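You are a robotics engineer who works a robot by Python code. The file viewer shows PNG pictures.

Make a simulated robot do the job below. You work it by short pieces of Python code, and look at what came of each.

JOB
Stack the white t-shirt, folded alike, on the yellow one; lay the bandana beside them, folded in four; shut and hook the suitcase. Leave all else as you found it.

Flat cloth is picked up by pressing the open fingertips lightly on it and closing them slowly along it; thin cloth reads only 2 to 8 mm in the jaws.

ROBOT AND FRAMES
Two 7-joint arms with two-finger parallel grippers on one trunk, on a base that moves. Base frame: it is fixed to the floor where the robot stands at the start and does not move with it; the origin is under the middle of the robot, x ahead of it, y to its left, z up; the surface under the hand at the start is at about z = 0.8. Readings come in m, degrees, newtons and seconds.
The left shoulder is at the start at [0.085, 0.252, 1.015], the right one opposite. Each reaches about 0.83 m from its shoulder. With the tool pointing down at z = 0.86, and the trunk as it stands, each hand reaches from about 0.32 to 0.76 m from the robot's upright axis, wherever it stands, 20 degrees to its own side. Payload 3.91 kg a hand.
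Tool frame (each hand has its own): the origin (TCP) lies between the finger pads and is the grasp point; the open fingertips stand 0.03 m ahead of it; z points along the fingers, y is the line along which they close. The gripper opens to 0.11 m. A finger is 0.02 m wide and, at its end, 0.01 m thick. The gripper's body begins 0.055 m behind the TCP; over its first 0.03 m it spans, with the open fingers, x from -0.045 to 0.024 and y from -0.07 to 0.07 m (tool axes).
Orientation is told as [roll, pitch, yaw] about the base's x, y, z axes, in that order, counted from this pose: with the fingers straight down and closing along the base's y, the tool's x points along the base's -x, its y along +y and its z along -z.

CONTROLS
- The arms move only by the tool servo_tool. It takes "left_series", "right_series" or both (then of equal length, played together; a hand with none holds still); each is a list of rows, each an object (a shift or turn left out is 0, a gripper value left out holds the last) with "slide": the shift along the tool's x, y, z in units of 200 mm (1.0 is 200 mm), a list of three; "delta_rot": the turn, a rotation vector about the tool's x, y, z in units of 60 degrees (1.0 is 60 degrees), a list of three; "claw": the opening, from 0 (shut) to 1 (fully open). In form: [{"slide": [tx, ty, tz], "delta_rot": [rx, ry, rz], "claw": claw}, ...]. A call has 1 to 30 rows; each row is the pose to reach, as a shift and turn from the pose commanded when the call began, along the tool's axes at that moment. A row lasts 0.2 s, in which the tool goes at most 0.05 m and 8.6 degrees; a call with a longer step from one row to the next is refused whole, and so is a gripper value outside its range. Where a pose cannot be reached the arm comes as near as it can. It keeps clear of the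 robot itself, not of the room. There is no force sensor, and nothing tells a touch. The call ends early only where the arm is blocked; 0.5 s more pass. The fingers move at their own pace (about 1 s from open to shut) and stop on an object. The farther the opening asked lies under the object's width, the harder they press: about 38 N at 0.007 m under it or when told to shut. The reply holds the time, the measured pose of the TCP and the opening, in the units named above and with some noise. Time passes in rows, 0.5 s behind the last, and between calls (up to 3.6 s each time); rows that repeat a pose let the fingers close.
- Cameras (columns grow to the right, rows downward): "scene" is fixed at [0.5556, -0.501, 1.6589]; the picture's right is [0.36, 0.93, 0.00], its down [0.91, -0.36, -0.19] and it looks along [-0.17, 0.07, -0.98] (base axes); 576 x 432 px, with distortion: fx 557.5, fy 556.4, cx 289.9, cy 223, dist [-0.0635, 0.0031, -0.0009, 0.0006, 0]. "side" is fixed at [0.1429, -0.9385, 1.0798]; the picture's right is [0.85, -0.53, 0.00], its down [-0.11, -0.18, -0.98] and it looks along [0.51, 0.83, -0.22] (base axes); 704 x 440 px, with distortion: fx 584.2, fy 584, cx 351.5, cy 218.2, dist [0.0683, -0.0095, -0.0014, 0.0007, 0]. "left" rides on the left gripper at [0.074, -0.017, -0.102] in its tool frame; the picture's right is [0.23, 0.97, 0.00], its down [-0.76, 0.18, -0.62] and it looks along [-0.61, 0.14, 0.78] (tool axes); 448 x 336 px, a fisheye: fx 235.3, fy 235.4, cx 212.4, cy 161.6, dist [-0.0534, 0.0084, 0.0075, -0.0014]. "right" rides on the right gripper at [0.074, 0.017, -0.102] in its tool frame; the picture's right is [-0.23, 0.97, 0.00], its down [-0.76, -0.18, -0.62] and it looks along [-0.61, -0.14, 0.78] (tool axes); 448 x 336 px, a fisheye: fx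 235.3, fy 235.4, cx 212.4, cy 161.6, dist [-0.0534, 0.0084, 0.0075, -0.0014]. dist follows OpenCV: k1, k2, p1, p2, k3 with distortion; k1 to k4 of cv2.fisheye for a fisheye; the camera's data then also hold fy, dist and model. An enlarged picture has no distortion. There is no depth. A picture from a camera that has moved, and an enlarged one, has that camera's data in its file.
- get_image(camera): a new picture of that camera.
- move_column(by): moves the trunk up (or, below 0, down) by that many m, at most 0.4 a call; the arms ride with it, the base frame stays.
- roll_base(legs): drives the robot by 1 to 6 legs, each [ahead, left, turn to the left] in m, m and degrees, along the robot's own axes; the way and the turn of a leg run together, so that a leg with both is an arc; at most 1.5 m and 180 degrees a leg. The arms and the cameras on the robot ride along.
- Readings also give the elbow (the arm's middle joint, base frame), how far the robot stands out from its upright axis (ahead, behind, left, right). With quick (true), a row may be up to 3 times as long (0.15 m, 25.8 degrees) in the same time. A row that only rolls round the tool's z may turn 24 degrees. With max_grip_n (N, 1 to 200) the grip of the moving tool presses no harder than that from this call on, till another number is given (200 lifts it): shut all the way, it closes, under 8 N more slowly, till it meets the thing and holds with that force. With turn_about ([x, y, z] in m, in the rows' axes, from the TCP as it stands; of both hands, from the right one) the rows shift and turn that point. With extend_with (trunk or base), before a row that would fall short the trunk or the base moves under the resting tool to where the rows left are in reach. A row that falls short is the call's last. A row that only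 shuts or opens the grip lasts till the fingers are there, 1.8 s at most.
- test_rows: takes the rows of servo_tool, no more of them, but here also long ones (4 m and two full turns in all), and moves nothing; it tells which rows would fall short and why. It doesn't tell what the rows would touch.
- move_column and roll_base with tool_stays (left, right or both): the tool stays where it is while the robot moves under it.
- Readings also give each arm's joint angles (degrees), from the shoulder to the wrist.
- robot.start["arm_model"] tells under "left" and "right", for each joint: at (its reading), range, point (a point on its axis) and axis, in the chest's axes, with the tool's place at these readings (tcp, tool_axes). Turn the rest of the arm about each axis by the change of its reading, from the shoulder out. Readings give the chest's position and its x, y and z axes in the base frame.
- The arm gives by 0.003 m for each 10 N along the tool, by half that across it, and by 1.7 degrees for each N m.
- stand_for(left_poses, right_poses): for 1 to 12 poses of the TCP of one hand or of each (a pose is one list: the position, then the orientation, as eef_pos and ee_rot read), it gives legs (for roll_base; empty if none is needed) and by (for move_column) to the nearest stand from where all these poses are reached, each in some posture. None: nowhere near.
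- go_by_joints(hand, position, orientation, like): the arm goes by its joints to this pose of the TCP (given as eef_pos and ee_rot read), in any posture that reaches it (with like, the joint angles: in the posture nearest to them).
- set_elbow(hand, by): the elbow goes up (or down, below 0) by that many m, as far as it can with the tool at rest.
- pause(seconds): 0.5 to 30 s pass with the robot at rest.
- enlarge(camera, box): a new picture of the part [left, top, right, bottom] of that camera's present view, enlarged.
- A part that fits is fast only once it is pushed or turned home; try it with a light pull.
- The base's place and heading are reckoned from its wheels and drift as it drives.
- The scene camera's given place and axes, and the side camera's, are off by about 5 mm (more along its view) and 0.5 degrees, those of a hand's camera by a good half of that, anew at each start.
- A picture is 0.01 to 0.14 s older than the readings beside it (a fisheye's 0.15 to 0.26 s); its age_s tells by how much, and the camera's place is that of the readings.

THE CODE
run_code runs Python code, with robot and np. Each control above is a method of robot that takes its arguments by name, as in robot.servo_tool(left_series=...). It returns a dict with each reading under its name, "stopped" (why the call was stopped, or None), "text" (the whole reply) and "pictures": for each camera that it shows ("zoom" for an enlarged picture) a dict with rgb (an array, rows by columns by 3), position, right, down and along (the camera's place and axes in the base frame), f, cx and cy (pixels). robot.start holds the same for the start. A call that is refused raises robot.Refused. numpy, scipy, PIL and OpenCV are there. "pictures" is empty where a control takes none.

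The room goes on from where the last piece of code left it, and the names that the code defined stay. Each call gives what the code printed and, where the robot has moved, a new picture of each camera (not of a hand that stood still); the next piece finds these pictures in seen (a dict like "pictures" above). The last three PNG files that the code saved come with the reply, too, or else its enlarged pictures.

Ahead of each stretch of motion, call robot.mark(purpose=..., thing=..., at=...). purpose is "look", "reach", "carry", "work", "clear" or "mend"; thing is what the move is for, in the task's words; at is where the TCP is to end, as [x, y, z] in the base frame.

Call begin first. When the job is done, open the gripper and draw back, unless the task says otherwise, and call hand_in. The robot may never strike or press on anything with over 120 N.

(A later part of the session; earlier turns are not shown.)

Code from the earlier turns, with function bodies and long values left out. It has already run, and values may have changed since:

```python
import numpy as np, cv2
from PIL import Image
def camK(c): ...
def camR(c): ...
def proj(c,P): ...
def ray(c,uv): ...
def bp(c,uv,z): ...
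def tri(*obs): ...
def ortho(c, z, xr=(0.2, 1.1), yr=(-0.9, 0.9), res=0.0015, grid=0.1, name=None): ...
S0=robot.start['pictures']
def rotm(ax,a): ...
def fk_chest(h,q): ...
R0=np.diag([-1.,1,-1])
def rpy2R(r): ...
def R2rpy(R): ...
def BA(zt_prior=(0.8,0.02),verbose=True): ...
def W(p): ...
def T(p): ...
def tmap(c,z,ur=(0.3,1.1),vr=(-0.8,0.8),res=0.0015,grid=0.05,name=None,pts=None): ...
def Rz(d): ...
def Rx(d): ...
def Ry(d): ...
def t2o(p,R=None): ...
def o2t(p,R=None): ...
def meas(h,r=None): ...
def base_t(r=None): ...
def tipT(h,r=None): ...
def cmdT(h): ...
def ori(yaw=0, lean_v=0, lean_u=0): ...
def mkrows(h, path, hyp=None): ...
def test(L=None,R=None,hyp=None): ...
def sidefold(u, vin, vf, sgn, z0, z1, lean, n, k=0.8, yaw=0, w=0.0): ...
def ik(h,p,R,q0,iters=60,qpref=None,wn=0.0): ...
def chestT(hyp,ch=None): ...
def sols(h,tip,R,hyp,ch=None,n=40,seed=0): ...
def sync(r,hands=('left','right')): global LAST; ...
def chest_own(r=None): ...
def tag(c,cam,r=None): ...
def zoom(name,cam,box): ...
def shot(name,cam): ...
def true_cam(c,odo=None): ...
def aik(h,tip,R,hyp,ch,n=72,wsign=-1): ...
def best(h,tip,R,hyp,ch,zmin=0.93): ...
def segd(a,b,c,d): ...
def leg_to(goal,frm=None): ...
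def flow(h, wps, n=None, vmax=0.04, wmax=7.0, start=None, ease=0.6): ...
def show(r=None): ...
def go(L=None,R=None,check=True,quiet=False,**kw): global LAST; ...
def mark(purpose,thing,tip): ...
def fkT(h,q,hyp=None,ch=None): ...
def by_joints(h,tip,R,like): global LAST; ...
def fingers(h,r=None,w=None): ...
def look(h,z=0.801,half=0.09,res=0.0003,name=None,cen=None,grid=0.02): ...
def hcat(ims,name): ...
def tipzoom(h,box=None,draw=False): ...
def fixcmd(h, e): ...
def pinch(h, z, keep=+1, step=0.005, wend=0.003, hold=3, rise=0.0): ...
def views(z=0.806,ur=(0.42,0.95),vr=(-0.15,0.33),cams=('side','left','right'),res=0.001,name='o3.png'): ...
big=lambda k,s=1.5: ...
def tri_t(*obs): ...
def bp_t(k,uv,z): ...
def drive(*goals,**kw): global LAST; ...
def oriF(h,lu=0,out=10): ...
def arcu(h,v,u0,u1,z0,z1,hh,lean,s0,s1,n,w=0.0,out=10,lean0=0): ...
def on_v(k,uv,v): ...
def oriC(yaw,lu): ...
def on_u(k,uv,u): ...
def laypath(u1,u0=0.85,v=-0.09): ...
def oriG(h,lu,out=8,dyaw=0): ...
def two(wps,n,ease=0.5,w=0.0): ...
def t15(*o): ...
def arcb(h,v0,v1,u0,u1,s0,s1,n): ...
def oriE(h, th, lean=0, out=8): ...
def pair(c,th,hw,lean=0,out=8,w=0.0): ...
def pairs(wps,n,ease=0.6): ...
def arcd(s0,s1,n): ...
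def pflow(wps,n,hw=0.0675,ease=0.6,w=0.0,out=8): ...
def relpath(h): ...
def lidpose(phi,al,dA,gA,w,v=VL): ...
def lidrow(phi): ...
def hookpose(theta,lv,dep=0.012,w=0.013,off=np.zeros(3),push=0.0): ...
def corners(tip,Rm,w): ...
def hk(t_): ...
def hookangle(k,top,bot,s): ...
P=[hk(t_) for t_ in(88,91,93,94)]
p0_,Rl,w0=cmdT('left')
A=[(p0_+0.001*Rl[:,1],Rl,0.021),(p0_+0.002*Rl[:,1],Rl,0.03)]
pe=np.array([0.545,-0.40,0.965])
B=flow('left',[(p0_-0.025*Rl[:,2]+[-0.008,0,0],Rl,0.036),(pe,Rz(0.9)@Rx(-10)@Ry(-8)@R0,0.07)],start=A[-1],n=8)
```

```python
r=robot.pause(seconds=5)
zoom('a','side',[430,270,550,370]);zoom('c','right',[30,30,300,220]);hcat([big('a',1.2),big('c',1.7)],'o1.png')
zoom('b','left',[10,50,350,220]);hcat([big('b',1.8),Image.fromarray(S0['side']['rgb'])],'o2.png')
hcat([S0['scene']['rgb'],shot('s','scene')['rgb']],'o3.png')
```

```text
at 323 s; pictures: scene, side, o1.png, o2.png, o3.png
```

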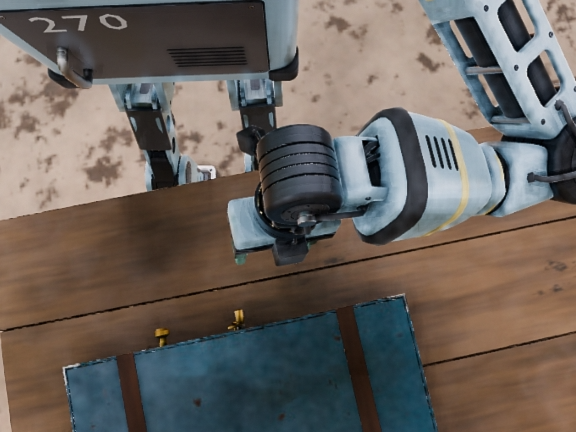

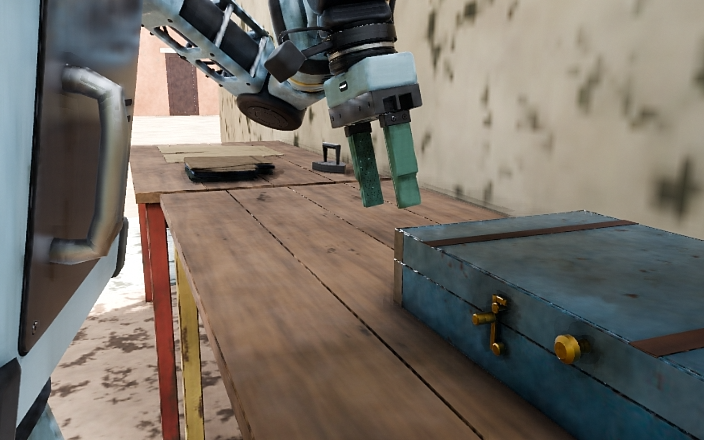

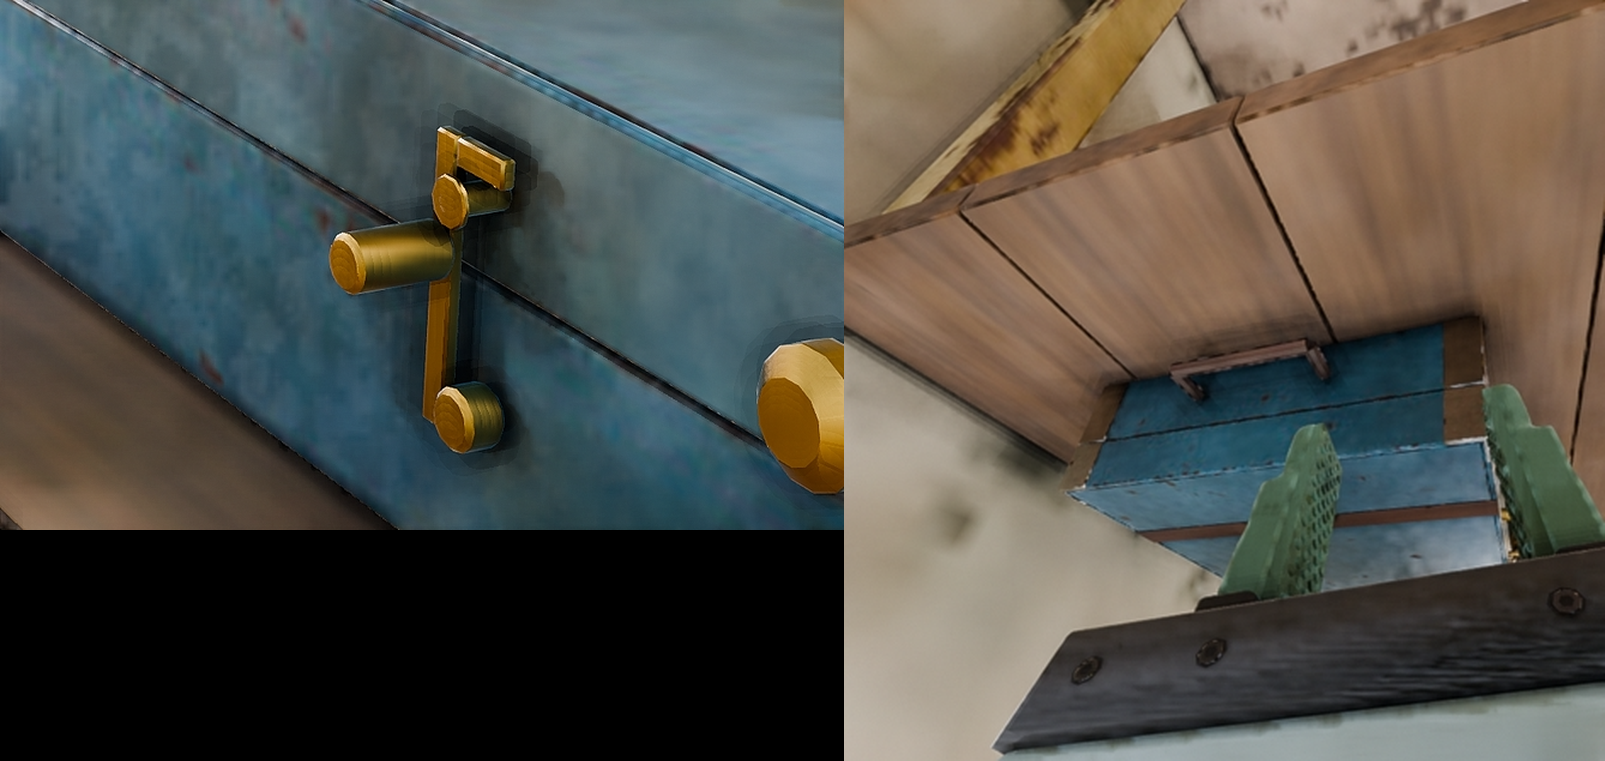

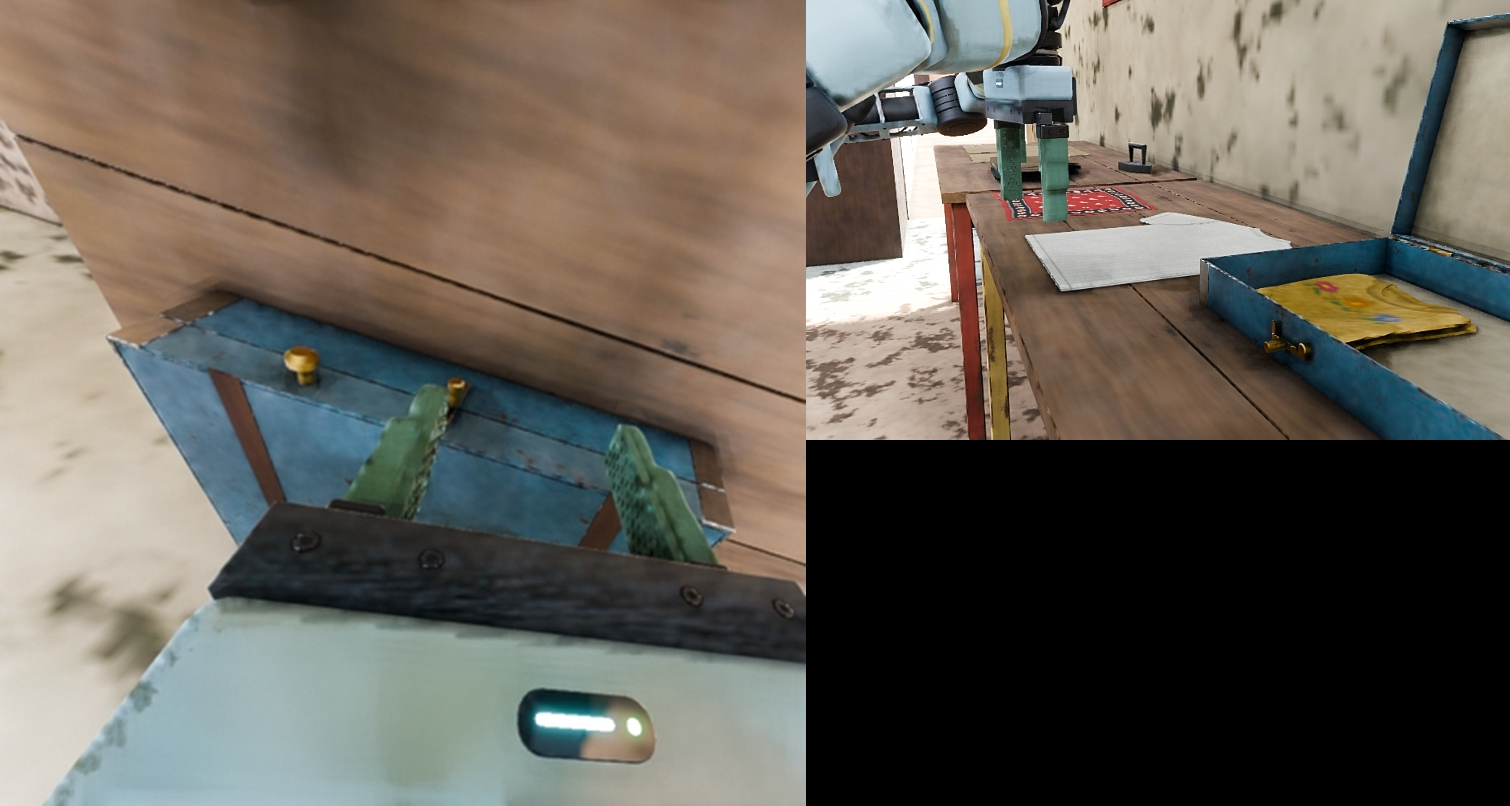

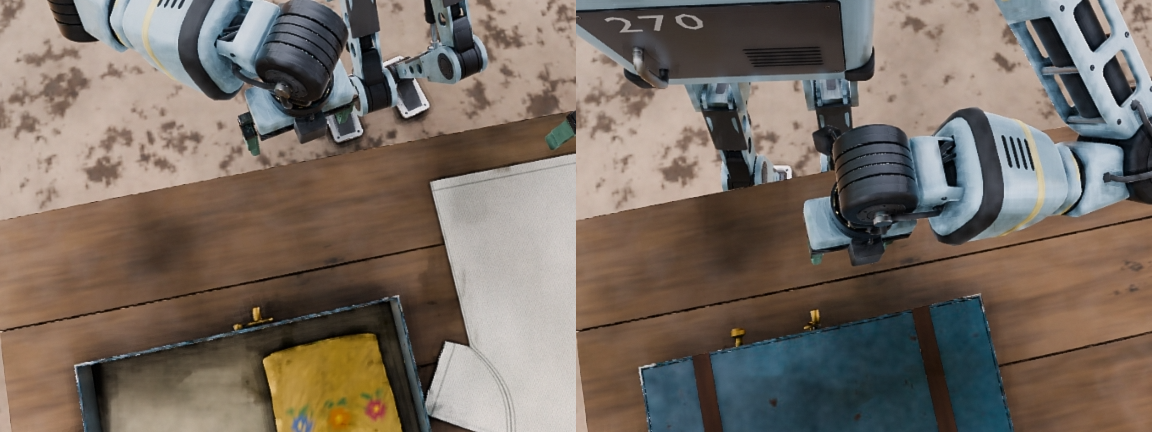

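Request:
hand_in()

```text
Handed in.
```

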